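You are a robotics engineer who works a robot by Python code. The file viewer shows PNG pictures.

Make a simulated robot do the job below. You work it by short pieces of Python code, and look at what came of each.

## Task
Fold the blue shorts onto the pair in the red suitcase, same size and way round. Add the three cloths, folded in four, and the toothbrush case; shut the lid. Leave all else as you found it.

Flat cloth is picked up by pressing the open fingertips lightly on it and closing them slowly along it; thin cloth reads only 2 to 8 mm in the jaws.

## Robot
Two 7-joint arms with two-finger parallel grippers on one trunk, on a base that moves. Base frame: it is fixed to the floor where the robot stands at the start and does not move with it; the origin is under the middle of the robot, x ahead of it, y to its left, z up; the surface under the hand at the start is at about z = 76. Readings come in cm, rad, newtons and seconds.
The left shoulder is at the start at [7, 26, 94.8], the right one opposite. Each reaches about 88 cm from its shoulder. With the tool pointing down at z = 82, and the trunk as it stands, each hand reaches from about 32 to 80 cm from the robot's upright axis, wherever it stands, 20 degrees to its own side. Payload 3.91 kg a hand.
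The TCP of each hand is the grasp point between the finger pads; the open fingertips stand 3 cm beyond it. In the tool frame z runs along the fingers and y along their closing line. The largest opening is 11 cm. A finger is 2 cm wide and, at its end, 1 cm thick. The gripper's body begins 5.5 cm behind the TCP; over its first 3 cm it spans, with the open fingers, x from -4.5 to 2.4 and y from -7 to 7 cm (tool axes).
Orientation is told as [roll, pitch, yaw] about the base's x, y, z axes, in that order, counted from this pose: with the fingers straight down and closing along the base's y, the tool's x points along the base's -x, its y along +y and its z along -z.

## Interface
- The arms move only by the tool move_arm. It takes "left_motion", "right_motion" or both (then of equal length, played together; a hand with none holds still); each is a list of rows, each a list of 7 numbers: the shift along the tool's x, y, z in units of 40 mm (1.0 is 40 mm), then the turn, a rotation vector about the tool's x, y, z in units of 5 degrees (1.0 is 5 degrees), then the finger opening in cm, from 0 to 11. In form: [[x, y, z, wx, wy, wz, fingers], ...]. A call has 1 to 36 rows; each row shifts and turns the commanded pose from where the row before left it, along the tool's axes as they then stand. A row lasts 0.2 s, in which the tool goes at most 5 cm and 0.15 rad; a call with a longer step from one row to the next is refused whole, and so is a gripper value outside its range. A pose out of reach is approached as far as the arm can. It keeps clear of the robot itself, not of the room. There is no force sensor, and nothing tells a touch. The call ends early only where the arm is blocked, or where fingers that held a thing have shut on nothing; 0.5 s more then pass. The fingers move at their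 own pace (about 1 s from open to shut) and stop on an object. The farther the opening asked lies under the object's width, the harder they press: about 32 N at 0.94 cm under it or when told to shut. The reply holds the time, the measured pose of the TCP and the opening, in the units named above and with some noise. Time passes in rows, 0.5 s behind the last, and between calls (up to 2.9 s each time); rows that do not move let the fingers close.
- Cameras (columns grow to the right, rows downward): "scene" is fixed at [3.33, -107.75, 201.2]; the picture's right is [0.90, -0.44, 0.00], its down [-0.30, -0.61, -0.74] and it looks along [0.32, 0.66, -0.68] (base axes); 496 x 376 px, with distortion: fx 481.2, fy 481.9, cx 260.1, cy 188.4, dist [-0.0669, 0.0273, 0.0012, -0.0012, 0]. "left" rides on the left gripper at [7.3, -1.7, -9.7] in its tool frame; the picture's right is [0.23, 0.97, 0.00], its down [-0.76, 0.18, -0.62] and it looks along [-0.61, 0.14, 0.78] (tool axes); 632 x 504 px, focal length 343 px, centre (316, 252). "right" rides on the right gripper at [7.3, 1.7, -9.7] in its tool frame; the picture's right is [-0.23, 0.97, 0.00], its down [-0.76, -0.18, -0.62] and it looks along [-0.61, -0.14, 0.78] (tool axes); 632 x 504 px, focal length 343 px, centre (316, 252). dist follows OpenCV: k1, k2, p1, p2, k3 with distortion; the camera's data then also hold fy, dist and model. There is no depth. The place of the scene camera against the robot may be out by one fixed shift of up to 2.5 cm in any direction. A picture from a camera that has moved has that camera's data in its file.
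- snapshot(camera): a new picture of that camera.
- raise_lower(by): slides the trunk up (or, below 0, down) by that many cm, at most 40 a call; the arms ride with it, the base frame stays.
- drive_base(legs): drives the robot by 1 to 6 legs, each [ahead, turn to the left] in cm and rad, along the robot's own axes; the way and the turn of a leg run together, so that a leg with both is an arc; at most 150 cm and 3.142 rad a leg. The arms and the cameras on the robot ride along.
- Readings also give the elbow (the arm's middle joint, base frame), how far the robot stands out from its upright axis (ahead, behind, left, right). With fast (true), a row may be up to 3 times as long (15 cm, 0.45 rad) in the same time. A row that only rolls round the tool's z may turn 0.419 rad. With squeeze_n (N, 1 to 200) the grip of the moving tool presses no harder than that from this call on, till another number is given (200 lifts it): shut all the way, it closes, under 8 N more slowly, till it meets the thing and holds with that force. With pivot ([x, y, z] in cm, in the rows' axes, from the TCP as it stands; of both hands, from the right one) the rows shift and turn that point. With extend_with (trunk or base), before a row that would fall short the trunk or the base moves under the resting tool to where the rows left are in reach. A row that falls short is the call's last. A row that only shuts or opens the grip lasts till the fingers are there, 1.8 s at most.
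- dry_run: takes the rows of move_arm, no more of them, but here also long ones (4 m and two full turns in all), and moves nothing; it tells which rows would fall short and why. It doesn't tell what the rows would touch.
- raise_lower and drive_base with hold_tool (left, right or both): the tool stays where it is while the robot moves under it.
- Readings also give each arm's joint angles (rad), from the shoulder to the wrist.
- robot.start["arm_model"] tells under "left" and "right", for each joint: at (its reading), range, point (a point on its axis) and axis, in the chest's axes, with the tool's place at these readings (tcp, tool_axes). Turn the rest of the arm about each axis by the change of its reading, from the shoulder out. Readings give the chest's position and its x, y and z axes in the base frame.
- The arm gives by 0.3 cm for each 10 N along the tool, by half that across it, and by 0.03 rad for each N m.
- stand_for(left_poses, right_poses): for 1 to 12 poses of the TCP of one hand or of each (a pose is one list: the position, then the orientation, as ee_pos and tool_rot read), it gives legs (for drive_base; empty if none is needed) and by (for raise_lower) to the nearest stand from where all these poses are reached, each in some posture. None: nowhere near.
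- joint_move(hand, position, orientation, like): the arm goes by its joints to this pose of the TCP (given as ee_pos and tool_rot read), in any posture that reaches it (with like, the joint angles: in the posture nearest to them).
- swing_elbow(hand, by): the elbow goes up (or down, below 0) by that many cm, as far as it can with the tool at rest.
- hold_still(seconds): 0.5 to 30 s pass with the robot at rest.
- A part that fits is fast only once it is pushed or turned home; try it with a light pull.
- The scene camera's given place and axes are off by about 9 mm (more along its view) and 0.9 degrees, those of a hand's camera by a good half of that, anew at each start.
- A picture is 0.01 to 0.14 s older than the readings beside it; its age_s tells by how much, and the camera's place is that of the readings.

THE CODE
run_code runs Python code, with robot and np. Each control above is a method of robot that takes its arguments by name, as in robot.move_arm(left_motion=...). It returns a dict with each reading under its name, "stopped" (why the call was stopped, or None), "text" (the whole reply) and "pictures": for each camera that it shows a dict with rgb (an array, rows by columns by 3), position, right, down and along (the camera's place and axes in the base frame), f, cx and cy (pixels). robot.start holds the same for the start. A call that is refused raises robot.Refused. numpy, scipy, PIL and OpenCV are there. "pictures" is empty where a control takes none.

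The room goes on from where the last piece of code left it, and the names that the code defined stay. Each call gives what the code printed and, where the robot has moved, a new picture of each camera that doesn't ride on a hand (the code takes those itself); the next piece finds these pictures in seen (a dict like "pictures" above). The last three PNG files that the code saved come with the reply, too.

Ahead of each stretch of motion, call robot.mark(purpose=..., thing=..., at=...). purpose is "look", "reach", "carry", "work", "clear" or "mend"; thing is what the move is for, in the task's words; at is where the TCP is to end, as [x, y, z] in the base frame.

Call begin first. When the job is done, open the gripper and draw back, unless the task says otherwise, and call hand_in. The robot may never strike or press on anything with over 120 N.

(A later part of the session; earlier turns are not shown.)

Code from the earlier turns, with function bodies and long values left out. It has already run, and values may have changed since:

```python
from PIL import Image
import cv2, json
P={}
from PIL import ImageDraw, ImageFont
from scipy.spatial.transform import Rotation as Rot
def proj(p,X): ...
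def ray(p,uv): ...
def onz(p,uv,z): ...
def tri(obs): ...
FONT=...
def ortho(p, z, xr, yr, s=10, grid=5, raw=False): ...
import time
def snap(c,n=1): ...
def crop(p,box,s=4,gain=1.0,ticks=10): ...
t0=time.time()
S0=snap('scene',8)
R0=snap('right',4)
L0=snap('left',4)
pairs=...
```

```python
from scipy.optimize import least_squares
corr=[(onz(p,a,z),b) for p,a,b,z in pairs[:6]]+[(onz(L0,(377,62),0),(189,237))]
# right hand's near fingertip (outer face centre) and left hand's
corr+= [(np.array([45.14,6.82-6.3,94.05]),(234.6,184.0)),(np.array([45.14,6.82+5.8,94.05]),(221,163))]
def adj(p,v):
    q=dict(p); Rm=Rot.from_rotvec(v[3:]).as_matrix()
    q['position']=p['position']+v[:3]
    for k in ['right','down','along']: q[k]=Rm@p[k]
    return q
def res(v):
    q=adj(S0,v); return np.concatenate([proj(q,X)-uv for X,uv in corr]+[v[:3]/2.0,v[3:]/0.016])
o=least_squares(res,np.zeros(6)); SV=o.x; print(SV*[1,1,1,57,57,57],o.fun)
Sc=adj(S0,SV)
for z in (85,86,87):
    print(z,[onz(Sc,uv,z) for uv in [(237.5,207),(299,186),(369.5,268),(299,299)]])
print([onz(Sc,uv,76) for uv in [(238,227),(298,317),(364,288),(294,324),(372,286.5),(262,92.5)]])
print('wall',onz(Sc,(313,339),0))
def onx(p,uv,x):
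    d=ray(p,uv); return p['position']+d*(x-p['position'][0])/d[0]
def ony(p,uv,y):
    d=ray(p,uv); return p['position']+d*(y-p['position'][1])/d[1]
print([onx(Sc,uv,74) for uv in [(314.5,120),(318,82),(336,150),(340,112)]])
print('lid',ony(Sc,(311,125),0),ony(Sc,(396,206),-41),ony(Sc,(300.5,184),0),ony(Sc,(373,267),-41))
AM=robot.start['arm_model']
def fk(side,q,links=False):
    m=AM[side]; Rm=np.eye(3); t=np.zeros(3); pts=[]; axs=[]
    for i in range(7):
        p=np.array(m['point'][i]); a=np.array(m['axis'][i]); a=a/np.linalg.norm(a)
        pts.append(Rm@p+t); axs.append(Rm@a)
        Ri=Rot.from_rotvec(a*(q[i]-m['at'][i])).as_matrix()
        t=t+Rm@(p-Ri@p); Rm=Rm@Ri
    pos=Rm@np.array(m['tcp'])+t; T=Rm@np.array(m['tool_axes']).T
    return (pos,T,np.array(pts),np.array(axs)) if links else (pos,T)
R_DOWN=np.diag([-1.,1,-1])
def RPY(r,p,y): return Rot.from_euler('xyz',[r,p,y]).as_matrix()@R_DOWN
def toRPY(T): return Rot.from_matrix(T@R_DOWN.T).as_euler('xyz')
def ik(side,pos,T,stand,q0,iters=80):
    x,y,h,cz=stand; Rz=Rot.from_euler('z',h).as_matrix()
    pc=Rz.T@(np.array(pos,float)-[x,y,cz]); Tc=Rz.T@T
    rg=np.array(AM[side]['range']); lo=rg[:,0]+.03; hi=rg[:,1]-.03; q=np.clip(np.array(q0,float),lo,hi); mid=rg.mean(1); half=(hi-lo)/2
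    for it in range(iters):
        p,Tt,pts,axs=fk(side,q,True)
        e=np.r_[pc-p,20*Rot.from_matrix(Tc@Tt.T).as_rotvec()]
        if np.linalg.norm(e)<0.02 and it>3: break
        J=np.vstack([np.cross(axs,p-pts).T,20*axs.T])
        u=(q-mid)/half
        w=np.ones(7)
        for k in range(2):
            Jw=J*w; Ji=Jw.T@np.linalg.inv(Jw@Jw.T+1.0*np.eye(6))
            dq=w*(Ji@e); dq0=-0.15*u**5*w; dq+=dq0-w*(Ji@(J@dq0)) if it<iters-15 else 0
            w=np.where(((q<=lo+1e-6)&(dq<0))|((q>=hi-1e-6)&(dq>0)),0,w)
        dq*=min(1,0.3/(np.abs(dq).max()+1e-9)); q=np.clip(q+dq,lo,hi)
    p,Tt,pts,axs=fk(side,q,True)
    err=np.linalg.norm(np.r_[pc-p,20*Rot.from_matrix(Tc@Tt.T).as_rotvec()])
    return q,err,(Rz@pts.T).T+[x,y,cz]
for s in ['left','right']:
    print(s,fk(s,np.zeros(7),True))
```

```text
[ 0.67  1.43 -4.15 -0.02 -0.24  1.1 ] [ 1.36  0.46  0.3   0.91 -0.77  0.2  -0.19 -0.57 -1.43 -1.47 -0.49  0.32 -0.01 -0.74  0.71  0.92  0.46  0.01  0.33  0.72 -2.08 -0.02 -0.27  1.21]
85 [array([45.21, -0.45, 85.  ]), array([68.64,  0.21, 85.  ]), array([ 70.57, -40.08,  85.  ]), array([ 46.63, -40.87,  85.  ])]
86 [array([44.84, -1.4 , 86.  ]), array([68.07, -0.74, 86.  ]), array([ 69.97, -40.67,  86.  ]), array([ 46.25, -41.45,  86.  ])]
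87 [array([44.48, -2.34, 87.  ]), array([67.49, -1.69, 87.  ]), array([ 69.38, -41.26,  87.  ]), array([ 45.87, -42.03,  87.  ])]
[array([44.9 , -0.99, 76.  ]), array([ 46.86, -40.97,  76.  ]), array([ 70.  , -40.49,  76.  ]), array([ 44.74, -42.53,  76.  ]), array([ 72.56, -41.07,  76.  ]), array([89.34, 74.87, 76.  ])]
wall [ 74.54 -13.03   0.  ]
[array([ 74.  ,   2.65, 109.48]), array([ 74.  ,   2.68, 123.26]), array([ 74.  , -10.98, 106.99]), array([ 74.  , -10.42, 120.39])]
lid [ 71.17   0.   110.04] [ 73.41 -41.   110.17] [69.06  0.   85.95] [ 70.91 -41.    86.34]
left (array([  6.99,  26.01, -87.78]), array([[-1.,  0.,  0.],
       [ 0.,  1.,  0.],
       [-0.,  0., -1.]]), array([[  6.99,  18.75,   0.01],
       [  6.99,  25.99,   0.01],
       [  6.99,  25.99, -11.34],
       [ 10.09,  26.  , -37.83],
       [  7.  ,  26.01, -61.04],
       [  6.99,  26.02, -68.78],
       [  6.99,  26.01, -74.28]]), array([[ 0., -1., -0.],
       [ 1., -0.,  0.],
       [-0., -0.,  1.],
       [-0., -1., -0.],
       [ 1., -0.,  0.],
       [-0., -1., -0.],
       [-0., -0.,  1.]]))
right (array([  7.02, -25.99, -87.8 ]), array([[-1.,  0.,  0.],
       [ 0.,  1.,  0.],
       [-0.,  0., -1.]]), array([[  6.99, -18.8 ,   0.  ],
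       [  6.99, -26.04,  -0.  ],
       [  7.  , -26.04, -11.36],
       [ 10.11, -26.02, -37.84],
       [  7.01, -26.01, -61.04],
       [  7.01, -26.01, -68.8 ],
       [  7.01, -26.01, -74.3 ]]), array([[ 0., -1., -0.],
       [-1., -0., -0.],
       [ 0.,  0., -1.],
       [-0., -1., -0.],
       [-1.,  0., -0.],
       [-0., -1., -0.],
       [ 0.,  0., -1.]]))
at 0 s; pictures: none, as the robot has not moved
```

```python
def Y(deg,tilt=0,tdir=0):
    # tool down with yaw deg, then leaned so that the fingers point toward heading tdir by tilt degrees
    ax=np.array([np.sin(np.radians(tdir)),-np.cos(np.radians(tdir)),0])
    return Rot.from_rotvec(ax*np.radians(tilt)).as_matrix()@RPY(0,0,np.radians(deg))
Q0={'left':robot.start['left_joint angles'],'right':robot.start['right_joint angles']}
from scipy.spatial.transform import Slerp
def trace(side,seq,stand,q=None,verbose=True):
    q=np.array(Q0[side] if q is None else q)
    x,y,h,cz=stand; Rz=Rot.from_euler('z',h).as_matrix()
    p,T=fk(side,q); p=Rz@p+[x,y,cz]; T=Rz@T; out=[]
    for pos,T1 in seq:
        sl=Slerp([0,1],Rot.from_matrix([T,T1])); em=0
        for s in np.linspace(0,1,6)[1:]:
            q,e,pts=ik(side,p+(np.array(pos)-p)*s,sl(s).as_matrix(),stand,q,40); em=max(em,e)
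        p=np.array(pos,float);T=T1
        if verbose: print(side,p,'err %.1f'%em,q,'elb',pts[3].round(0))
        out.append(em)
    return q,out
for stand in [(12,10,0,95),(16,14,0,100)]:
    print(stand)
    trace('left',[((53,31,79),Y(-90)),((48,31,98),Y(-90)),((62,31,80),Y(-90,35,180)),((50,16,79),Y(0)),((50,16,108),Y(0)),((66,-4,100),Y(-90,20,0)),((49,-4,81),Y(-90))],stand)
    trace('right',[((47,7,79),Y(-90)),((45,7,104),Y(-90)),((68,7,80),Y(-90,35,180)),((66,16,90),Y(0)),((66,16,79),Y(0)),((66,16,108),Y(0)),((66,-20,100),Y(-90,20,0)),((49,-20,81),Y(-90))],stand)
    trace('right',[((47,7,79),Y(90)),((45,7,104),Y(90)),((68,7,80),Y(90,35,180)),((66,16,90),Y(179)),((66,16,79),Y(179)),((66,16,108),Y(179)),((66,-20,100),Y(90,20,0)),((49,-20,81),Y(90))],stand)
```

```text
(12, 10, 0, 95)
left [53. 31. 79.] err 3.6 [-1.12  2.54  1.5   2.29 -1.44  0.31  1.7 ] elb [ 49.  55. 109.]
left [48. 31. 98.] err 0.3 [-0.64  2.54  1.47  2.2  -1.44  0.87  1.62] elb [ 39.  55. 121.]
left [62. 31. 80.] err 7.8 [-1.12  2.54  1.21  1.73 -1.44  0.8   1.13] elb [ 49.  55. 108.]
left [50. 16. 79.] err 12.3 [-1.12  2.54  1.35  2.2  -1.04  0.39  2.97] elb [ 49.  55. 109.]
left [ 50.  16. 108.] err 12.7 [-0.7   2.54  1.7   1.92 -1.44  0.91  2.97] elb [ 40.  55. 120.]
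left [ 66.  -4. 100.] err 28.7 [-1.03  2.54  1.91  2.2  -1.44  0.1   1.66] elb [ 46.  55. 113.]
left [49. -4. 81.] err 34.6 [-1.12  2.54  2.23  2.48 -1.44  0.26  1.79] elb [ 47.  56. 111.]
right [47.  7. 79.] err 0.0 [ 2.17  0.04 -1.83  2.22 -1.02  0.34 -0.95] elb [ 51. -15. 116.]
right [ 45.   7. 104.] err 0.0 [ 2.67  0.14 -1.69  1.87 -1.18  1.04 -1.26] elb [ 37. -18. 129.]
right [68.  7. 80.] err 2.9 [ 2.04 -0.22 -2.54  1.03 -0.78  1.47 -1.72] elb [ 53.  -6. 109.]
right [66. 16. 90.] err 2.8 [ 2.41 -0.33 -2.42  1.26 -0.56  1.06 -2.9 ] elb [ 44.  -2. 120.]
right [66. 16. 79.] err 0.0 [ 2.22 -0.32 -2.4   1.35 -0.61  0.8  -2.9 ] elb [ 48.  -2. 114.]
right [ 66.  16. 108.] err 1.5 [ 2.59 -0.37 -2.54  0.91 -0.54  1.53 -2.97] elb [ 39.  -1. 123.]
right [ 66. -20. 100.] err 0.0 [ 2.6   0.58 -2.2   1.76 -1.26  0.5  -2.06] elb [ 38. -35. 122.]
right [ 49. -20.  81.] err 0.0 [ 2.31  0.83 -2.05  2.45 -1.26  0.38 -1.58] elb [ 40. -42. 113.]
right [47.  7. 79.] err 19.5 [ 2.78 -0.37 -2.54  2.04  0.34  0.77 -2.97] elb [ 33.  -1. 127.]
right [ 45.   7. 104.] err 17.3 [ 2.94 -0.37 -2.54  1.47  1.08  1.6  -2.97] elb [ 29.  -1. 128.]
right [68.  7. 80.] err 17.0 [ 1.73 -0.12 -2.49  0.65  1.21  1.98 -2.97] elb [ 56. -10.  99.]
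right [66. 16. 90.] err 23.1 [ 2.06 -0.37 -2.36  0.78  1.44  1.98 -2.97] elb [ 50.  -0. 109.]
right [66. 16. 79.] err 24.8 [ 1.86 -0.37 -2.46  0.73  1.44  1.98 -2.97] elb [ 53.  -0. 103.]
right [ 66.  16. 108.] err 24.0 [ 2.29 -0.23 -2.36  0.8   1.44  1.98 -2.97] elb [ 48.  -5. 117.]
right [ 66. -20. 100.] err 17.9 [ 2.27  0.36 -2.54  0.85  1.44  1.98 -2.97] elb [ 48. -28. 116.]
right [ 49. -20.  81.] err 20.3 [ 1.99  0.62 -2.54  1.39  1.44  1.98 -2.97] elb [ 49. -37. 106.]
(16, 14, 0, 100)
left [53. 31. 79.] err 9.5 [-1.12  2.54  1.51  2.44 -1.37  0.17  1.89] elb [ 53.  59. 114.]
left [48. 31. 98.] err 8.8 [-0.86  2.54  1.77  2.43 -1.38  0.8   2.03] elb [ 48.  59. 122.]
left [62. 31. 80.] err 8.0 [-1.12  2.54  1.05  1.92 -1.03  0.74  1.43] elb [ 53.  59. 113.]
left [50. 16. 79.] err 16.8 [-1.12  2.54  1.31  2.3  -0.89  0.22  2.97] elb [ 53.  59. 114.]
left [ 50.  16. 108.] err 17.0 [-0.74  2.54  1.72  1.97 -1.44  0.94  2.97] elb [ 45.  59. 125.]
left [ 66.  -4. 100.] err 32.5 [-1.05  2.54  1.72  1.99 -1.27  0.25  2.  ] elb [ 51.  59. 117.]
left [49. -4. 81.] err 35.6 [-1.12  2.54  1.72  2.31 -1.12  0.06  2.31] elb [ 52.  59. 115.]
right [47.  7. 79.] err 0.0 [ 2.09  0.05 -1.9   2.44 -0.99  0.13 -0.8 ] elb [ 56. -11. 118.]
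right [ 45.   7. 104.] err 0.0 [ 2.56  0.28 -1.53  2.19 -1.11  0.93 -0.97] elb [ 43. -19. 131.]
right [68.  7. 80.] err 0.0 [ 1.96 -0.18 -2.54  1.12 -1.01  1.36 -1.96] elb [ 58.  -3. 112.]
right [66. 16. 90.] err 0.0 [ 2.36 -0.16 -2.26  1.58 -0.72  0.77 -2.9 ] elb [ 50.  -4. 125.]
right [66. 16. 79.] err 0.0 [ 2.11 -0.17 -2.23  1.61 -0.8   0.51 -2.92] elb [ 56.  -3. 117.]
right [ 66.  16. 108.] err 0.0 [ 2.67 -0.23 -2.44  1.3  -0.52  1.3  -2.92] elb [ 41.  -1. 131.]
right [ 66. -20. 100.] err 0.0 [ 2.57  0.78 -2.14  2.   -1.31  0.37 -2.01] elb [ 40. -37. 123.]
right [ 49. -20.  81.] err 11.4 [ 2.62  0.69 -2.54  2.48 -0.75  0.19 -1.75] elb [ 40. -35. 125.]
right [47.  7. 79.] err 13.9 [ 2.02 -0.37 -1.65  2.48 -1.44  0.16 -2.97] elb [ 54.   5. 115.]
right [ 45.   7. 104.] err 16.5 [ 2.08  0.12 -0.56  2.48 -1.44  0.9  -2.97] elb [ 55. -15. 121.]
right [68.  7. 80.] err 30.2 [ 1.82  0.29 -1.38  2.47 -1.44  0.15 -2.97] elb [ 59. -20. 110.]
right [66. 16. 90.] err 56.4 [ 1.7   0.   -0.49  2.48 -1.44  0.16 -2.97] elb [ 60. -11. 108.]
right [66. 16. 79.] err 57.7 [ 1.71  0.14 -0.67  2.48 -1.44  0.27 -2.97] elb [ 60. -15. 107.]
right [ 66.  16. 108.] err 58.0 [ 2.25 -0.13 -2.08  1.03  1.44  1.98 -2.97] elb [ 53.  -4. 122.]
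right [ 66. -20. 100.] err 17.8 [ 2.26  0.5  -2.54  1.02  1.44  1.98 -2.97] elb [ 51. -29. 120.]
right [ 49. -20.  81.] err 23.8 [ 1.82  0.76 -2.54  1.34  1.44  1.98 -2.97] elb [ 51. -37. 104.]
at 0 s; pictures: none, as the robot has not moved
```

```python
# batched model
def rotb(a,th):
    K=np.array([[0,-a[2],a[1]],[a[2],0,-a[0]],[-a[1],a[0],0]])
    return np.eye(3)+np.sin(th)[:,None,None]*K+(1-np.cos(th))[:,None,None]*(K@K)
Z0={s:fk(s,np.zeros(7),True) for s in ['left','right']}
def fkb(side,Q):
    p0,T0,pts0,ax0=Z0[side]; n=len(Q)
    Rm=np.tile(np.eye(3),(n,1,1)); t=np.zeros((n,3)); pts=np.zeros((n,7,3)); axs=np.zeros((n,7,3))
    for i in range(7):
        pts[:,i]=Rm@pts0[i]+t; axs[:,i]=Rm@ax0[i]
        Rm=Rm@rotb(ax0[i],Q[:,i]); t=pts[:,i]-Rm@pts0[i]
    return Rm@p0+t,Rm@T0,pts,axs
def ikb(side,pc,Tc,Q,iters=40):
    rg=np.array(AM[side]['range']); lo=rg[:,0]; hi=rg[:,1]; Q=np.clip(Q.copy(),lo,hi)
    for it in range(iters):
        p,T,pts,axs=fkb(side,Q)
        e=np.c_[pc-p,20*Rot.from_matrix(Tc@T.transpose(0,2,1)).as_rotvec()]
        J=np.concatenate([np.cross(axs,p[:,None]-pts),20*axs],2).transpose(0,2,1)
        w=np.ones_like(Q)
        for k in range(2):
            Jw=J*w[:,None]
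            dq=(Jw.transpose(0,2,1)@np.linalg.solve(Jw@Jw.transpose(0,2,1)+1.0*np.eye(6),e[...,None]))[...,0]
            w=np.where(((Q<=lo)&(dq<0))|((Q>=hi)&(dq>0)),0,w)
        dq*=np.minimum(1,0.5/(np.abs(dq).max(1)+1e-9))[:,None]; Q=np.clip(Q+dq,lo,hi)
    p,T,pts,axs=fkb(side,Q)
    e=np.linalg.norm(np.c_[pc-p,20*Rot.from_matrix(Tc@T.transpose(0,2,1)).as_rotvec()],axis=1)
    return Q,e,pts
rng=np.random.default_rng(0)
def sols(side,pos,T,stand,n=120):
    x,y,h,cz=stand; Rz=Rot.from_euler('z',h).as_matrix()
    pc=Rz.T@(np.array(pos,float)-[x,y,cz]); Tc=Rz.T@T
    rg=np.array(AM[side]['range'])
    Q,e,pts=ikb(side,pc,Tc,rng.uniform(rg[:,0],rg[:,1],(n,7)))
    ok=e<0.1; Q=Q[ok]; pts=pts[ok]@Rz.T+[x,y,cz]
    mar=np.minimum(Q-rg[:,0],rg[:,1]-Q)[:,:6].min(1) if len(Q) else np.array([])
    return Q,mar,pts
print(AM['left']['range'])
for cz in (95,110,120,130):
    for pos in [(35,20,79),(35,0,79),(50,20,79),(50,0,79),(50,-15,79),(35,-15,79),(40,0,105),(60,10,79)]:
        Q,mar,pts=sols('left',pos,Y(-45),(0,0,0,cz))
        s=f'{cz} {pos} n={len(Q)} '
        for nm,m in [('A',Q[:,1]>1.57),('B',(Q[:,1]<=1.57))]:
            if m.any():
                i=np.where(m)[0][np.argmax(mar[m])]; s+=f' | {nm} m={mar[i]:.2f} {Q[i].round(1)} e{pts[i,3].round(0)}'
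        print(s)
```

```text
[[-1.15192, 2.96706], [-0.40143, 2.56563], [-2.56563, 2.56563], [0.03491, 2.51327], [-1.46608, 1.46608], [-2.00713, 2.00713], [-3.00197, 3.00197]]
95 (35, 20, 79) n=11  | B m=0.02 [ 2.5  0.4 -2.4  2.5 -0.7  0.2  2.7] e[ 31.  37. 122.]
95 (35, 0, 79) n=13  | B m=0.36 [ 2.1 -0.  -1.8  2.1 -1.1  0.3  3. ] e[ 40.  22. 114.]
95 (50, 20, 79) n=11  | B m=0.38 [ 2.2  0.4 -2.2  1.9 -1.1  0.4  2.2] e[ 37.  39. 114.]
95 (50, 0, 79) n=18  | B m=0.27 [ 2.3 -0.1 -2.3  1.7 -0.7  0.6  2.6] e[ 37.  19. 117.]
95 (50, -15, 79) n=0 
95 (35, -15, 79) n=9  | B m=0.01 [ 2.1 -0.4 -1.7  1.6 -1.2  0.5  2.9] e[ 37.   9. 111.]
95 (40, 0, 105) n=17  | B m=0.24 [ 2.7 -0.  -1.9  1.6 -1.2  1.1  2.4] e[ 25.  22. 128.]
95 (60, 10, 79) n=13  | B m=0.18 [ 2.   0.1 -2.   1.3 -1.3  0.5  1.9] e[ 42.  27. 109.]
110 (35, 20, 79) n=19  | B m=0.09 [ 1.9  0.4 -2.3  2.4 -0.9 -0.2  2.7] e[ 42.  37. 120.]
110 (35, 0, 79) n=8  | B m=0.28 [ 1.7 -0.1 -1.9  2.1 -1.2 -0.   2.9] e[ 44.  20. 115.]
110 (50, 20, 79) n=15  | B m=0.37 [ 1.8  0.4 -2.2  1.9 -1.   0.1  2.2] e[ 42.  39. 118.]
110 (50, 0, 79) n=25  | B m=0.33 [ 1.8 -0.1 -2.1  1.6 -1.   0.2  2.4] e[ 44.  20. 116.]
110 (50, -15, 79) n=0 
110 (35, -15, 79) n=0 
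110 (40, 0, 105) n=14  | B m=0.43 [ 2.4  0.  -1.9  1.9 -1.   0.7  2.7] e[ 33.  24. 137.]
110 (60, 10, 79) n=22  | B m=0.40 [ 1.7  0.1 -2.2  1.3 -1.1  0.3  2. ] e[ 45.  26. 115.]
120 (35, 20, 79) n=28  | B m=0.29 [ 1.5  0.5 -2.1  2.2 -1.2 -0.4  2.5] e[ 42.  41. 115.]
120 (35, 0, 79) n=11  | B m=0.29 [ 1.5 -0.1 -2.1  1.9 -1.1 -0.2  2.8] e[ 44.  19. 116.]
120 (50, 20, 79) n=17  | B m=0.37 [ 1.5  0.4 -2.   1.7 -1.1 -0.1  2. ] e[ 42.  39. 117.]
120 (50, 0, 79) n=35  | B m=0.30 [ 1.6 -0.1 -2.1  1.4 -1.   0.1  2.3] e[ 44.  19. 118.]
120 (50, -15, 79) n=0 
120 (35, -15, 79) n=29  | B m=0.01 [ 0.3 -0.4 -0.9  1.5  0.  -2.   0.2] e[18.  9. 88.]
120 (40, 0, 105) n=14  | B m=0.40 [ 2.2 -0.  -1.9  2.  -1.1  0.4  2.8] e[ 39.  23. 140.]
120 (60, 10, 79) n=51  | B m=0.42 [ 1.5  0.  -2.1  1.1 -1.   0.2  1.9] e[ 45.  25. 116.]
130 (35, 20, 79) n=38  | B m=0.44 [ 1.2  0.5 -2.1  2.  -1.  -0.5  2.2] e[ 39.  41. 117.]
130 (35, 0, 79) n=42  | B m=0.32 [ 1.2 -0.1 -2.1  1.6 -1.1 -0.4  2.5] e[ 42.  20. 115.]
130 (50, 20, 79) n=43  | B m=0.48 [ 1.3  0.4 -2.   1.4 -1.  -0.2  1.9] e[ 41.  37. 119.]
130 (50, 0, 79) n=45  | B m=0.30 [ 1.2 -0.1 -1.9  1.  -1.1 -0.2  1.9] e[ 42.  19. 116.]
130 (50, -15, 79) n=0 
130 (35, -15, 79) n=39  | B m=0.05 [ 0.3 -0.4 -1.   1.3  0.2 -1.7  0. ] e[18. 11. 97.]
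130 (40, 0, 105) n=16  | B m=0.35 [ 1.9 -0.  -1.9  2.  -1.1  0.2  2.8] e[ 43.  21. 142.]
130 (60, 10, 79) n=47  | B m=0.35 [ 0.8 -0.1 -0.4  0.6 -1.1 -1.2  0.6] e[ 37.  23. 107.]
at 0 s; pictures: none, as the robot has not moved
```

```python
t0=time.time()
xs=[70,62,54,46,38,30]; ys=[60,50,40,30,20,10,0,-10]
for cz in (105,118,130):
    print('cz',cz,' columns y=',ys)
    for x in xs:
        line=f'x={x} '
        cell={}
        for y in ys:
            Q,mar,pts=sols('left',(x,y,79),Y(90),(0,0,0,cz),n=50)
            m=(Q[:,1]<1.57) if len(Q) else np.array([],bool)
            if m.any():
                i=np.where(m)[0][np.argmax(mar[m])]
                line+=f'| m{mar[i]:.2f} c{90+np.degrees(Q[i,6]):4.0f} '
            else: line+='|     --      '
        print(line)
print(time.time()-t0)
```

```text
cz 105  columns y= [60, 50, 40, 30, 20, 10, 0, -10]
x=70 |     --      | m0.28 c 129 | m0.22 c 226 | m0.20 c -63 | m0.18 c  69 | m0.11 c 250 | m0.06 c 223 |     --      
x=62 | m0.07 c 173 | m0.27 c  25 | m0.29 c -55 | m0.30 c -41 | m0.32 c -28 | m0.35 c -23 | m0.17 c -18 |     --      
x=54 | m0.29 c   7 | m0.12 c  10 | m0.27 c -42 | m0.16 c -24 | m0.29 c -16 | m0.28 c  -9 | m0.32 c  -4 | m0.04 c -14 
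x=46 | m0.30 c -10 | m0.43 c -14 | m0.08 c -12 | m0.31 c -16 | m0.32 c  -0 | m0.26 c  12 | m0.23 c  20 | m0.08 c   4 
x=38 | m0.48 c -32 | m0.30 c -27 | m0.23 c -24 | m0.12 c  -3 | m0.14 c  13 | m0.26 c  24 | m0.34 c  28 | m0.04 c  21 
x=30 | m0.48 c -48 | m0.20 c -46 |     --      |     --      |     --      | m0.02 c  37 | m0.07 c  46 | m0.03 c  42 
cz 118  columns y= [60, 50, 40, 30, 20, 10, 0, -10]
x=70 |     --      |     --      | m0.46 c 144 | m0.46 c 218 | m0.39 c 229 | m0.24 c 220 |     --      |     --      
x=62 | m0.44 c 164 | m0.34 c -73 | m0.36 c -56 | m0.39 c -44 | m0.24 c -43 | m0.33 c -33 | m0.13 c -82 |     --      
x=54 | m0.41 c -82 | m0.20 c  18 | m0.22 c -54 | m0.33 c -36 | m0.16 c -28 | m0.39 c -12 | m0.23 c -17 |     --      
x=46 | m0.26 c -82 | m0.43 c  -6 | m0.39 c -41 | m0.24 c -21 | m0.31 c  -7 | m0.38 c  -0 | m0.27 c   2 | m0.11 c  -5 
x=38 | m0.36 c -76 | m0.40 c -56 | m0.39 c -35 | m0.19 c -13 | m0.33 c   5 | m0.41 c  16 | m0.32 c  19 | m0.10 c  14 
x=30 | m0.38 c -39 | m0.35 c -55 | m0.18 c -30 | m0.08 c  -3 | m0.08 c  23 | m0.22 c  34 | m0.22 c  36 | m0.05 c  29 
cz 130  columns y= [60, 50, 40, 30, 20, 10, 0, -10]
x=70 |     --      |     --      |     --      |     --      |     --      |     --      |     --      |     --      
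x=62 |     --      | m0.50 c 153 | m0.60 c 208 | m0.46 c -60 | m0.41 c 247 | m0.32 c 249 | m0.08 c 218 |     --      
x=54 | m0.59 c 177 | m0.53 c -71 | m0.52 c -58 | m0.27 c -56 | m0.45 c -32 | m0.45 c -28 | m0.24 c -42 |     --      
x=46 | m0.61 c -82 | m0.58 c -67 | m0.56 c -51 | m0.44 c -34 | m0.18 c 190 | m0.46 c -12 | m0.23 c 196 | m0.07 c -33 
x=38 | m0.61 c -82 | m0.59 c -66 | m0.56 c -48 | m0.45 c -31 | m0.46 c -13 | m0.18 c  -7 | m0.20 c  12 | m0.13 c 209 
x=30 | m0.75 c -80 | m0.66 c -67 | m0.50 c -47 | m0.42 c -25 | m0.28 c   1 | m0.31 c  15 | m0.25 c  20 | m0.20 c 231 
2.5401270389556885
at 0 s; pictures: none, as the robot has not moved
```

```python
def best(side,pos,T,stand,n=150,j7max=2.9):
    Q,mar,pts=sols(side,pos,T,stand,n)
    if not len(Q): return None
    m=(Q[:,1]<1.57)&(Q[:,2]<-0.5)&(np.abs(Q[:,6])<j7max)&(Q[:,4]<0.3)
    if not m.any(): return None
    i=np.where(m)[0][np.argmax(mar[m])]
    return Q[i],mar[i],pts[i]
def show(side,seq,stand):
    for pos,T in seq:
        b=best(side,pos,T,stand)
        print(side[0],pos,'--' if b is None else f'm{b[1]:.2f} {b[0].round(1)} e{b[2][3].round(0)}')
for cz in (104,114):
    st=(11,2,0.35,cz); st2=(11,2,-0.12,cz); print(cz)
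    show('left',[((53,31,79),Y(-90)),((47,31,98),Y(-90)),((62,31,80),Y(-90,35,180)),((51,16,79),Y(180,10,0)),((50,16,108),Y(180,10,0))],st)
    show('left',[((66,-4,100),Y(90,20,0)),((49,-4,82),Y(90))],st2)
    show('right',[((47,7,79),Y(-90)),((45,7,104),Y(-90)),((68,7,80),Y(-90,35,180)),((66,16,79),Y(180,10,180)),((66,16,108),Y(180,10,180))],st)
    show('right',[((66,-20,100),Y(90,20,0)),((49,-20,81),Y(90))],st2)
```

```text
104
l (53, 31, 79) m0.43 [ 2.   0.2 -2.1  1.9 -1.   0.2  1.2] e[ 39.  47. 117.]
l (47, 31, 98) m0.45 [ 2.4  0.3 -2.1  2.1 -1.   0.6  1.3] e[ 28.  47. 131.]
l (62, 31, 80) --
l (51, 16, 79) m0.36 [ 1.9 -0.  -1.9  2.  -1.1 -0.   0.1] e[ 44.  37. 116.]
l (50, 16, 108) m0.38 [ 2.6  0.1 -1.8  1.8 -1.   0.8 -0. ] e[ 28.  35. 136.]
l (66, -4, 100) m0.24 [ 2.3 -0.1 -1.9  1.5 -1.2  0.4 -1.5] e[ 49.  19. 128.]
l (49, -4, 82) m0.31 [ 1.9 -0.1 -1.8  2.  -1.2  0.2 -1. ] e[ 55.  17. 117.]
r (47, 7, 79) m0.22 [ 1.9  0.1 -1.8  2.3 -1.2  0.1 -0.7] e[ 62. -10. 114.]
r (45, 7, 104) m0.35 [ 2.5  0.2 -1.7  2.2 -1.1  0.8 -0.7] e[ 50. -18. 134.]
r (68, 7, 80) m0.15 [ 1.8  0.  -2.4  1.  -1.2  1.2 -2. ] e[ 61.  -7. 111.]
r (66, 16, 79) m0.38 [ 1.9  0.  -2.2  1.3 -1.   0.6  0.1] e[ 60.  -5. 114.]
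r (66, 16, 108) m0.00 [ 2.4 -0.2 -2.6  1.  -1.1  1.5 -0.1] e[ 48.  -2. 129.]
r (66, -20, 100) m0.41 [ 2.4  0.3 -2.1  1.8 -1.1  0.3  1.3] e[ 40. -37. 129.]
r (49, -20, 81) m0.23 [ 1.9  0.4 -1.9  2.3 -1.2  0.1  1.7] e[ 47. -42. 115.]
114
l (53, 31, 79) m0.39 [ 1.7  0.2 -2.2  1.8 -1.   0.   1.2] e[ 42.  47. 118.]
l (47, 31, 98) m0.38 [ 2.2  0.4 -2.   2.1 -1.1  0.4  1.4] e[ 34.  49. 133.]
l (62, 31, 80) --
l (51, 16, 79) m0.28 [ 1.8 -0.1 -2.2  1.9 -0.9 -0.2  0.1] e[ 46.  35. 119.]
l (50, 16, 108) m0.45 [ 2.4  0.  -1.8  2.  -1.   0.5  0.1] e[ 34.  37. 141.]
l (66, -4, 100) m0.32 [ 2.1 -0.1 -2.   1.6 -1.1  0.2 -1.3] e[ 53.  18. 133.]
l (49, -4, 82) m0.28 [ 1.8 -0.1 -2.   1.9 -1.1  0.  -1. ] e[ 57.  15. 119.]
r (47, 7, 79) m0.34 [ 1.7  0.1 -2.1  2.2 -1.1 -0.2 -0.8] e[ 62.  -7. 117.]
r (45, 7, 104) m0.20 [ 2.8 -0.1 -2.4  2.3 -0.3  0.5 -0.6] e[ 40. -11. 148.]
r (68, 7, 80) m0.15 [ 1.6 -0.  -2.4  0.7 -1.3  1.2 -2.1] e[ 61.  -5. 112.]
r (66, 16, 79) m0.39 [ 1.7 -0.  -2.2  1.2 -1.   0.5  0. ] e[ 61.  -4. 115.]
r (66, 16, 108) m0.25 [ 2.3 -0.1 -2.3  1.2 -1.   1.1  0.1] e[ 53.  -5. 136.]
r (66, -20, 100) m0.44 [ 2.2  0.3 -2.1  1.9 -1.   0.1  1.4] e[ 45. -38. 133.]
r (49, -20, 81) m0.33 [ 1.8  0.4 -2.1  2.2 -1.1 -0.1  1.6] e[ 49. -40. 119.]
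at 0 s; pictures: none, as the robot has not moved
```

```python
ST={'r':robot.start}
CMD={}
def rd(r):
    ST['r']=r; return r
def pose(side,r=None):
    r=r or ST['r']; return np.array(r[side+'_ee_pos'],float),RPY(*r[side+'_tool_rot'])
def sync(sides=('left','right')):
    for s in sides:
        p,T=pose(s); o=CMD[s][2] if s in CMD else 11.0; CMD[s]=(p,T,o)
def stand():
    r=ST['r']; x,y,h=r['robot x, y, heading']; c=r['chest position']; return (c[0],c[1],h,c[2])
def brief(r=None):
    r=r or ST['r']
    print('t',r['t'],'stopped',r['stopped'],'base',r['robot x, y, heading'],'chest',r['chest position'])
    for s in ['left','right']:
        print(' ',s,r[s+'_ee_pos'],np.degrees(r[s+'_tool_rot']).round(1),'open',r[s+'_opening'],'q',np.round(r[s+'_joint angles'],2),'elb',r[s+'_elbow'], 'cmd',CMD[s][0] if s in CMD else '')
robot.mark(purpose='reach',thing='blue shorts',at=[47.5,7,79])
r=rd(robot.raise_lower(by=14)); sync(); print(r['text'])
R1=snap('right',3); L1=snap('left',3)
r=rd(robot.drive_base(legs=[[8.5,0.35]])); sync(); print(r['text'])
R2=snap('right',3); L2=snap('left',3); S2=adj(snap('scene',4),SV)
ortho(R1,76,(35,95),(-45,50),s=13).save('a.png')
ortho(R2,76,(35,100),(-15,80),s=13).save('b.png')
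ortho(L1,76,(35,100),(-5,90),s=13).save('c.png')
```

```text
t: 2.3
left_ee_pos: [37.3, 51.3, 109.23]
left_tool_rot: [0.0, -0.002, 0.0]
left_opening: 11.0
left_joint angles: [-0.059, 2.398, 0.113, 1.89, -1.264, 0.777, 2.094]
left_elbow: [11.8, 51.4, 136.6]
right_ee_pos: [45.2, 6.88, 110.95]
right_tool_rot: [0.0, 0.002, 0.002]
right_opening: 11.0
right_joint angles: [2.655, -0.251, -2.264, 1.48, -0.511, 1.11, -2.726]
right_elbow: [25.6, -14.3, 139.7]
trunk travel left (down, up): [-59.8, 34.2]
robot x, y, heading: [0.02, -0.37, 0.002]
stands out: [50.0, 28.0, 59.0, 33.0]
chest position: [0.05, 0.05, 108.73]
chest axes: [[1.0, 0.0, -0.0005], [0.0, 1.0, -0.0005], [0.0005, 0.0005, 1.0]]
t: 4.3
left_ee_pos: [26.17, 62.08, 109.35]
left_tool_rot: [0.0, -0.002, 0.34]
left_opening: 11.0
left_joint angles: [-0.058, 2.398, 0.115, 1.892, -1.265, 0.778, 2.094]
left_elbow: [2.1, 53.7, 136.6]
right_ee_pos: [48.49, 22.88, 111.06]
right_tool_rot: [0.0, 0.002, 0.342]
right_opening: 11.0
right_joint angles: [2.656, -0.251, -2.265, 1.48, -0.511, 1.112, -2.726]
right_elbow: [37.1, -3.5, 139.7]
trunk travel left (down, up): [-59.7, 34.3]
robot x, y, heading: [8.02, 1.34, 0.338]
stands out: [50.0, 28.0, 59.0, 33.0]
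chest position: [8.24, 1.39, 108.74]
chest axes: [[0.9425, 0.3343, 0.0001], [-0.3343, 0.9425, 0.0001], [-0.0001, -0.0002, 1.0]]
at 4 s; pictures: scene, a.png, b.png, c.png
```

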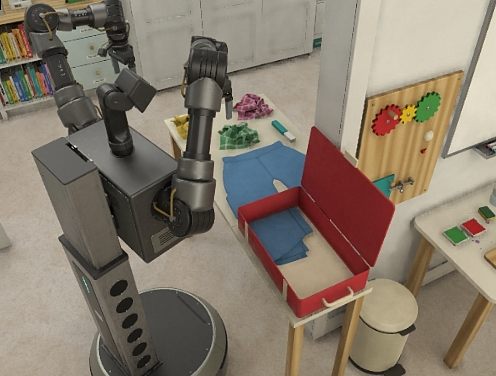

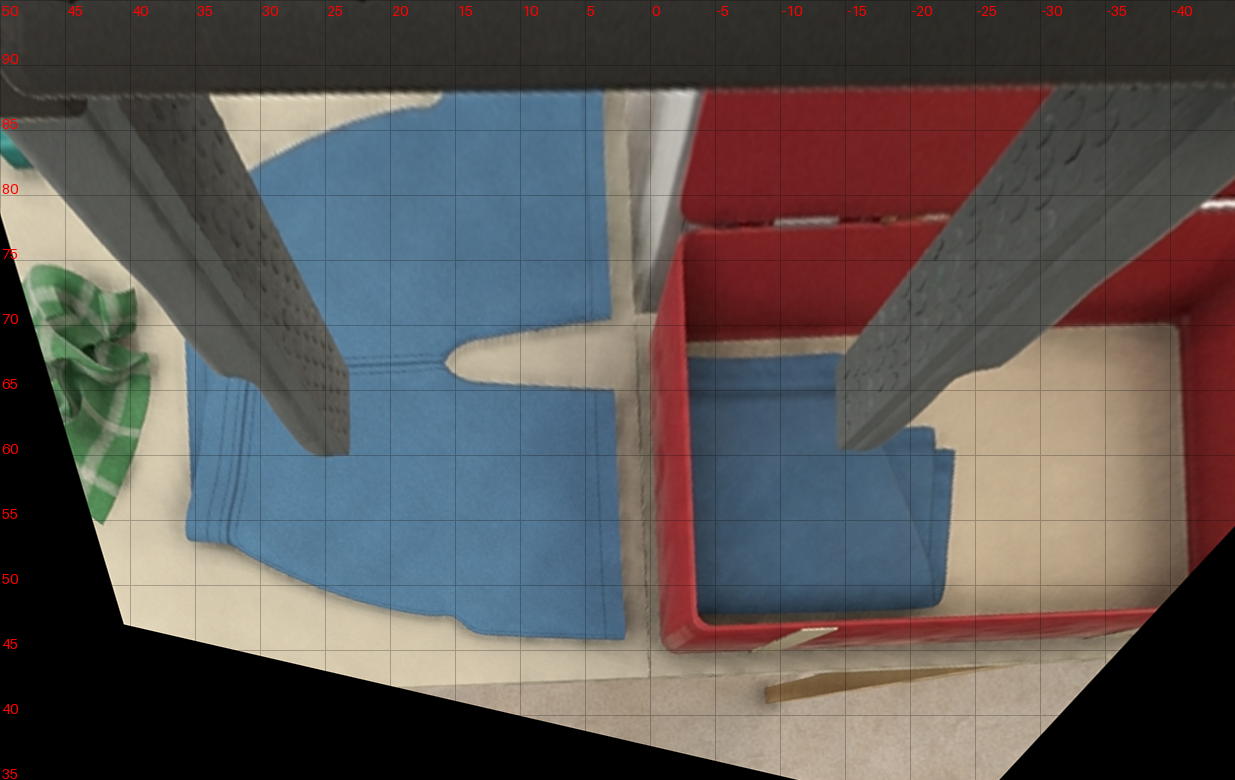

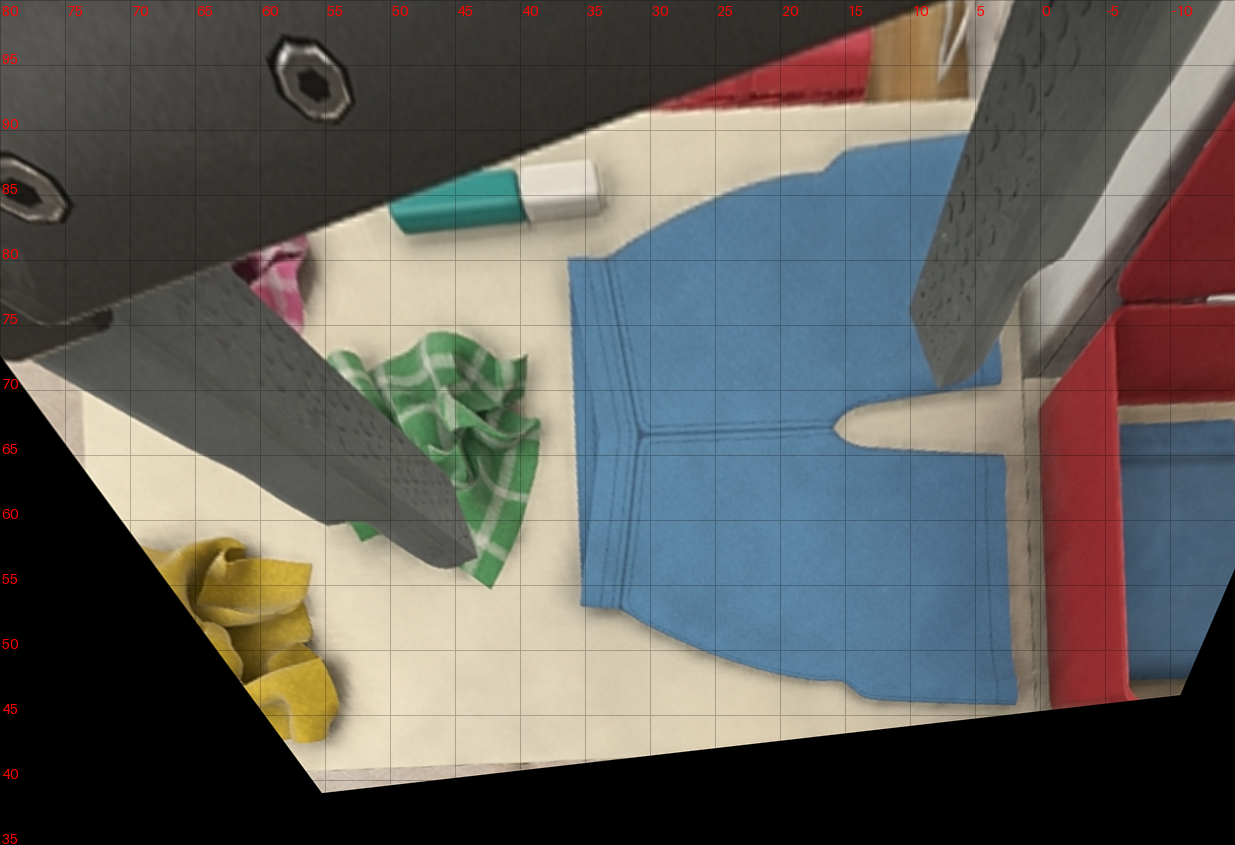

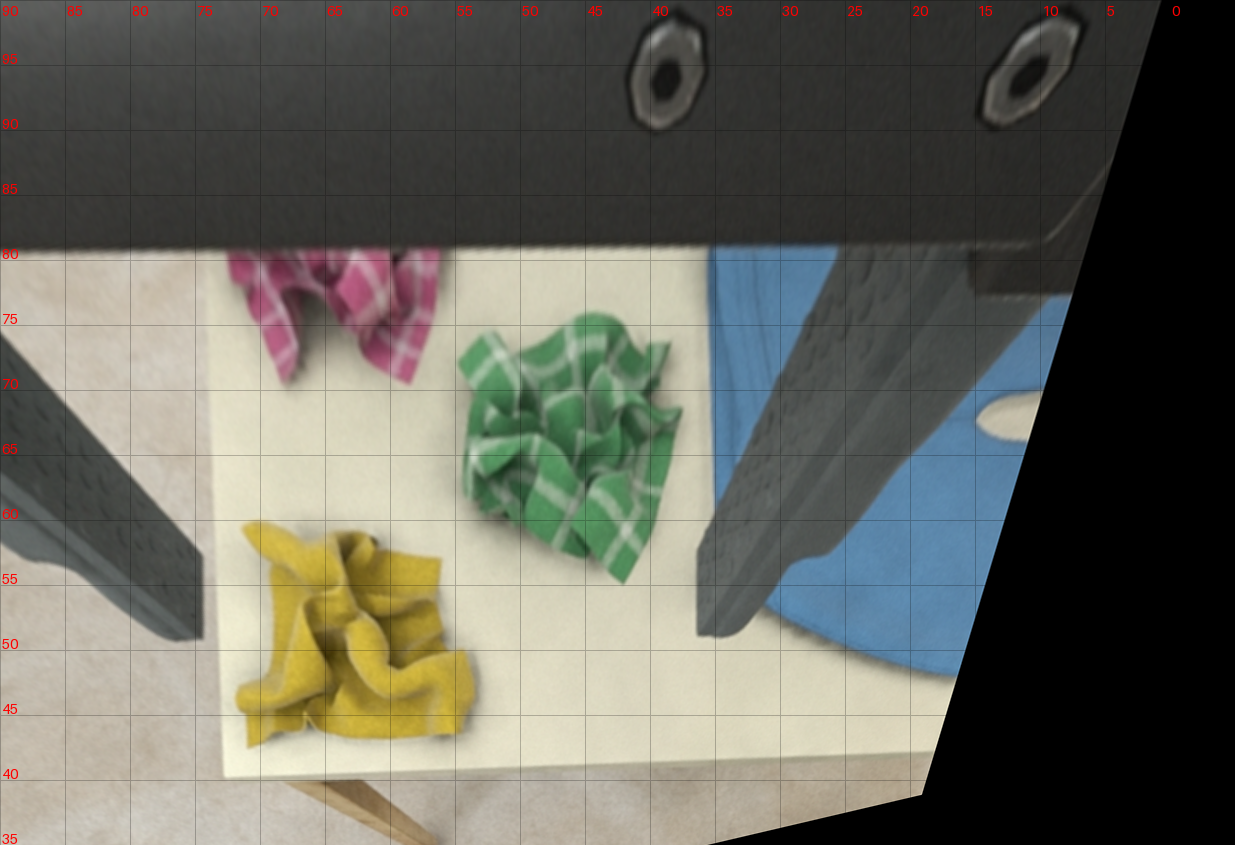

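```python
def sweep(ps,X,zr,half=1.5,s=10):
    # patch around the ray of ps[0] through X; returns best height
    uv=proj(ps[0],X); out=[]
    for z in zr:
        c=onz(ps[0],uv,z)
        ims=[ortho(p,z,(c[0]-half,c[0]+half),(c[1]-half,c[1]+half),s=s,raw=True).astype(float)[:int(2*half*s)-1,:int(2*half*s)-1] for p in ps]
        ims=[(a-a.mean((0,1)))/(np.linalg.norm(a-a.mean((0,1)))+1e-9) for a in ims]
        out.append(np.mean([(ims[0]*b).sum() for b in ims[1:]]))
    i=int(np.argmax(out)); return onz(ps[0],uv,zr[i]),round(out[i],3)
zr=np.arange(73,81,0.05)
for n,X,ps in [('crotch',(67.2,15.7,76),[R2,R1,R0]),('hem corner',(45.8,2,76),[R2,R1,R0]),('hem inner',(65,2.8,76),[R2,R1,R0]),('notch',(47.3,14.5,76),[R2,R1,R0]),('waist corner',(53.5,35.3,76),[R2,R1]),('seam',(55,0.7,76),[R2,R1,R0]),('green corner',(55,42.3,76),[R2,R1,L0,L1]),('ref leg',(60.4,-23.2,76),[R1,R0]),('ref waist',(67,-10,76),[R2,R1]),('table corner',(40.3,72.7,76),[L1,L0,L2]),('yellow',(57,56.2,76),[L1,L0,L2])]:
    print(n,[sweep([ps[0],q],np.array(X),zr) for q in ps[1:]])
zr=np.arange(82,90,0.05)
print('rim far-left',sweep([R2,R1],np.array([76.3,5.3,76]),zr,1.0))
print('rim near-left',sweep([R1,R0],np.array([47,-3.5,76]),zr,1.0))
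crop(R2,(0,0,632,360),2,1.1,ticks=20).save('a.png'); crop(R1,(0,0,632,360),2,1.1,ticks=20).save('b.png'); crop(L2,(0,0,632,360),2,1.0,ticks=20).save('c.png')
```

```text
crotch [(array([67.32, 15.67, 75.8 ]), np.float64(0.989)), (array([67.41, 15.65, 75.65]), np.float64(0.972))]
hem corner [(array([46.04,  0.99, 73.75]), np.float64(-0.269)), (array([46.11,  0.65, 73.  ]), np.float64(-0.25))]
hem inner [(array([64.92,  2.86, 76.15]), np.float64(0.963)), (array([65.08,  2.73, 75.85]), np.float64(0.963))]
notch [(array([47.31, 14.48, 75.9 ]), np.float64(0.991)), (array([47.33, 14.46, 75.75]), np.float64(0.972))]
waist corner [(array([53.17, 34.95, 77.2 ]), np.float64(0.982))]
seam [(array([55.17,  0.44, 75.45]), np.float64(0.835)), (array([55.19,  0.41, 75.4 ]), np.float64(0.911))]
green corner [(array([55.93, 43.66, 73.  ]), np.float64(0.335)), (array([54.89, 42.14, 76.35]), np.float64(0.967)), (array([54.86, 42.1 , 76.45]), np.float64(0.921))]
ref leg [(array([ 60.27, -23.02,  76.25]), np.float64(0.982))]
ref waist [(array([66.4 , -9.25, 77.05]), np.float64(0.964))]
table corner [(array([40.3, 72.7, 76. ]), np.float64(0.953)), (array([40.26, 72.62, 76.15]), np.float64(0.941))]
yellow [(array([57. , 56.2, 76. ]), np.float64(0.997)), (array([56.62, 56.11, 76.6 ]), np.float64(0.98))]
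rim far-left (array([66.  , 10.22, 89.1 ]), np.float64(0.379))
rim near-left (array([45.23, -1.12, 84.75]), np.float64(0.856))
at 4 s; pictures: a.png, b.png, c.png
```

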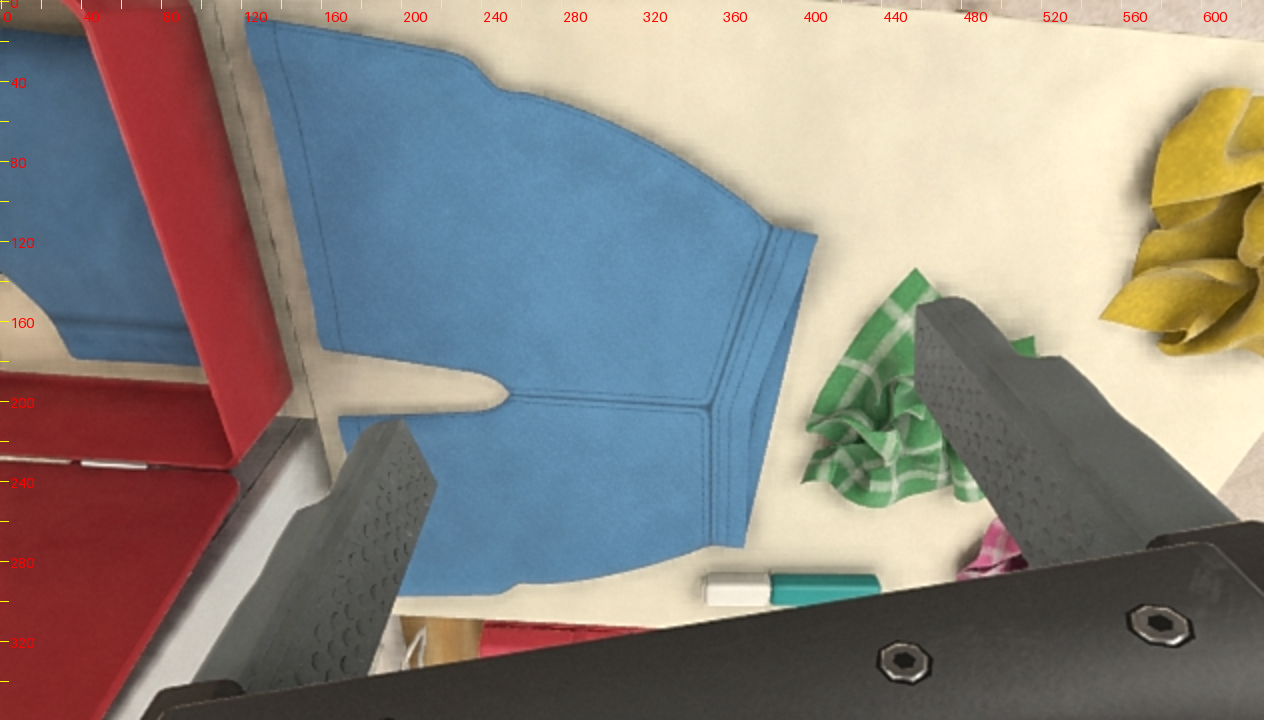

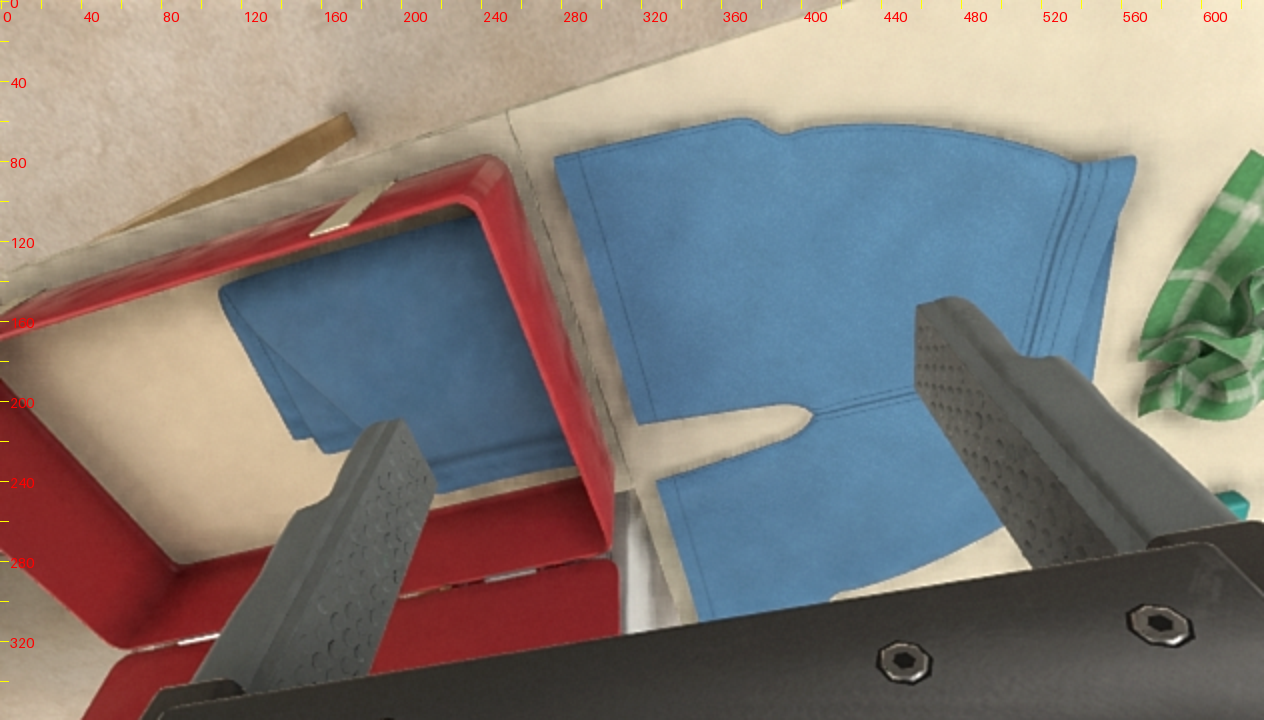

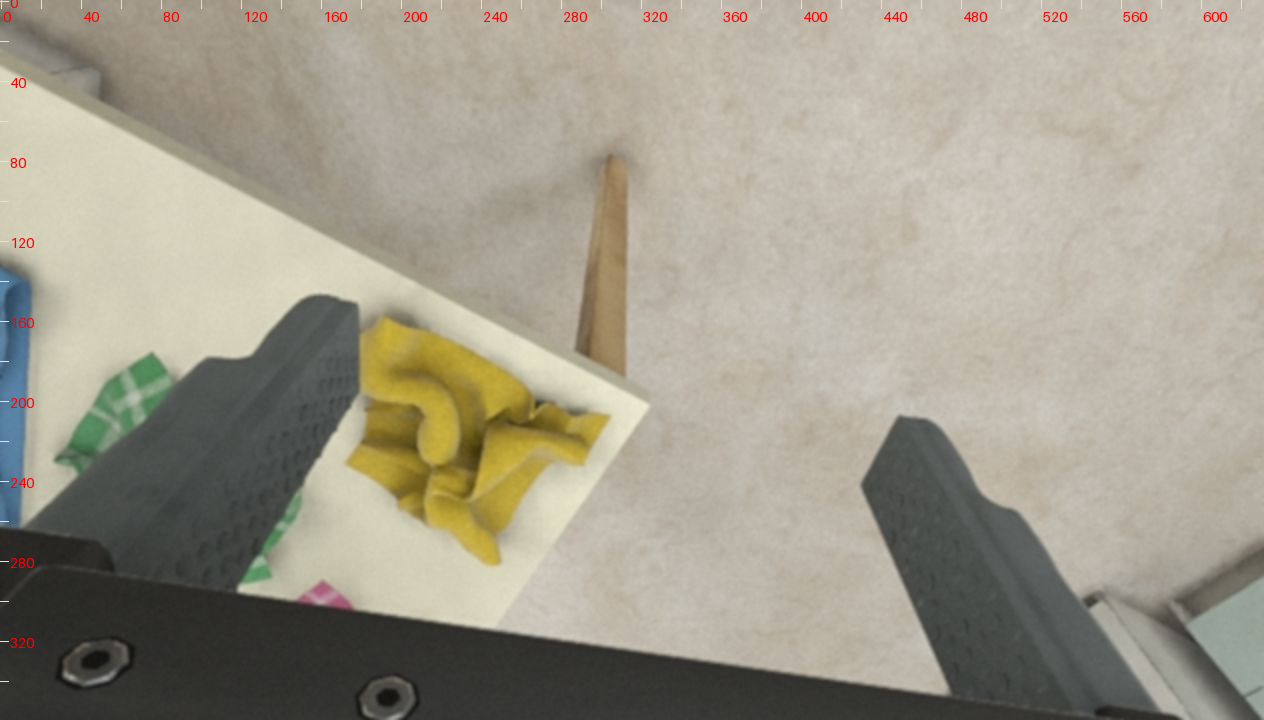

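```python
from scipy.interpolate import PchipInterpolator
def plan(paths,v=3.5,w=0.125,minrows=1,hold=0,seg=None):
    # paths: {side:[(pos,T,open),...]} same count for both hands; returns rows and sampled poses
    sides=list(paths); n=len(paths[sides[0]])
    W={}
    for s in sides:
        L=[CMD[s]]
        for (p,T,o) in paths[s]:
            L.append((L[-1][0] if p is None else np.array(p,float),L[-1][1] if T is None else T,L[-1][2] if o is None else o))
        W[s]=L
    vs=v if hasattr(v,'__len__') else [v]*n
    d=[]
    for i in range(n):
        m=0.3
        for s in sides:
            a,b=W[s][i],W[s][i+1]
            rv=Rot.from_matrix(a[1].T@b[1]).as_rotvec()
            m=max(m,np.linalg.norm(b[0]-a[0])/vs[i],np.linalg.norm(rv)/w)
        if seg is not None and seg[i]: m=max(m,seg[i])
        d.append(m)
    t=np.r_[0,np.cumsum(d)]
    N=max(minrows,int(np.ceil(t[-1]+ (1 if t[-1]>3 else 0))))
    while True:
        wts=np.ones(N)
        if N>=4: wts[0]=wts[-1]=0.5
        tt=np.cumsum(wts)/wts.sum()*t[-1]; tt[-1]=t[-1]
        rows={};smp={};ok=True
        for s in sides:
            Pp=PchipInterpolator(t,np.array([a[0] for a in W[s]]))(tt)
            Rr=Slerp(t,Rot.from_matrix([a[1] for a in W[s]]))(tt).as_matrix()
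            Oo=np.interp(tt,t,[a[2] for a in W[s]])
            p0,T0,o0=CMD[s]; rr=[]
            for p,T,o,tk in zip(Pp,Rr,Oo,tt):
                dp=T0.T@(p-p0); rv=Rot.from_matrix(T0.T@T).as_rotvec()
                if np.linalg.norm(dp)>4.9 or np.linalg.norm(rv)>0.148: ok=False
                tgt=W[s][min(n,int(np.searchsorted(t,tk-1e-9)))][2]
                if abs(o-o0)<0.35: o=o0
                if abs(o-tgt)<0.35 : o=tgt
                rr.append([*(dp/4),*(np.degrees(rv)/5),float(np.clip(o,0,11))]); p0,T0,o0=p,T,o
            rr+= [[0,0,0,0,0,0,rr[-1][6]]]*hold
            rows[s]=[[float(x) for x in q] for q in rr]; smp[s]=(Pp,Rr,Oo)
        if ok: break
        N+=1
    return rows,smp,{s:W[s][-1] for s in sides}
def dry(left=None,right=None,**k):
    paths={s:p for s,p in (('left',left),('right',right)) if p}
    rows,smp,end=plan(paths,**k); N=len(next(iter(rows.values())))
    r=robot.dry_run(**{s+'_motion':rows[s][:36] for s in rows}); print('rows',N,r['text']); return r
def go(left=None,right=None,quiet=False,extra={},**k):
    paths={s:p for s,p in (('left',left),('right',right)) if p}
    rows,smp,end=plan(paths,**k); N=len(next(iter(rows.values())))
    nch=-(-N//36); sz=-(-N//nch)
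    for i in range(0,N,sz):
        r=rd(robot.move_arm(**{s+'_motion':rows[s][i:i+sz] for s in rows},**extra))
        if r['stopped']:
            print('STOPPED',r['text'])
            for s in rows: CMD[s]=(*pose(s),rows[s][min(i+sz,N)-1][6])
            return False
    for s in rows: CMD[s]=end[s]
    if not quiet: print('rows',N); brief()
    return True
A0=2.2
robot.mark(purpose='reach',thing='blue shorts',at=[47.6,6.5,78.8])
d=dry(right=[((47.6,6.5,88),Y(-90+A0),5.0)])
b=best('left',(54.3,32,92),Y(-90+A0),stand(),n=300); print(b)
```

```text
rows 16 every row is in reach
(array([ 2.11,  0.24, -2.14,  1.71, -1.07,  0.46,  1.14]), np.float64(0.3949193586463007), array([[  8.62,  21.4 , 108.75],
       [  6.22,  28.23, 108.75],
       [ 14.26,  33.89, 114.42],
       [ 35.18,  45.15, 126.54],
       [ 51.24,  30.45, 117.94],
       [ 54.31,  31.99, 111.  ],
       [ 54.31,  32.  , 105.5 ]]))
at 4 s; pictures: scene
```

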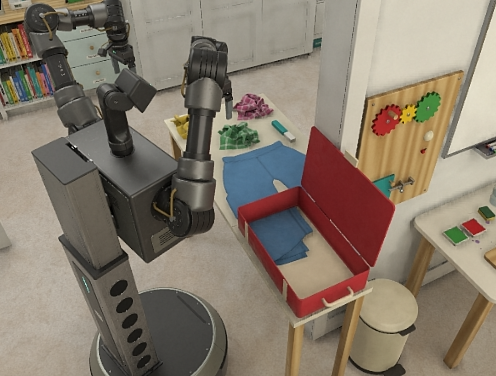

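```python
go(right=[((47.6,6.5,89),Y(-90+A0),5.0)])
robot.mark(purpose='reach',thing='blue shorts',at=[54.5,32,78.8])
try:
    r=rd(robot.joint_move(hand='left',position=[54.3,32,94],orientation=[0,0,float(np.radians(-90+A0))],like=[float(x) for x in b[0]])); sync(['left']); brief()
except robot.Refused as e: print('refused',e)
R3=snap('right',2); L3=snap('left',2)
crop(R3,(0,0,632,360),2,1.1,ticks=20).save('a.png'); ortho(L3,76,(30,95),(-10,50),s=14).save('b.png')
```

```text
rows 16
t 8.0 stopped None base [8.02, 1.34, 0.338] chest [8.26, 1.42, 108.75]
  left [26.19, 62.11, 109.33] [ 0.  -0.1 19.5] open 11.0 q [-0.06  2.4   0.12  1.89 -1.26  0.78  2.09] elb [2.1, 53.7, 136.6] cmd [ 26.17  62.08 109.35]
  right [47.64, 6.53, 89.01] [  0.    0.  -87.8] open 5.0 q [ 2.25  0.08 -2.19  2.22 -0.75  0.25 -0.81] elb [52.6, -11.1, 131.2] cmd [47.6  6.5 89. ]
t 12.8 stopped None base [8.02, 1.34, 0.338] chest [8.27, 1.43, 108.72]
  left [54.36, 32.05, 93.94] [ -0.1  -0.2 -87.6] open 11.0 q [ 2.12  0.25 -2.09  1.69 -1.14  0.49  1.11] elb [34.7, 45.4, 126.9] cmd [54.36 32.05 93.94]
  right [47.68, 6.53, 88.99] [  0.    0.  -87.6] open 5.0 q [ 2.25  0.08 -2.19  2.22 -0.75  0.25 -0.82] elb [52.6, -11.1, 131.2] cmd [47.6  6.5 89. ]
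at 13 s; pictures: scene, a.png, b.png
```

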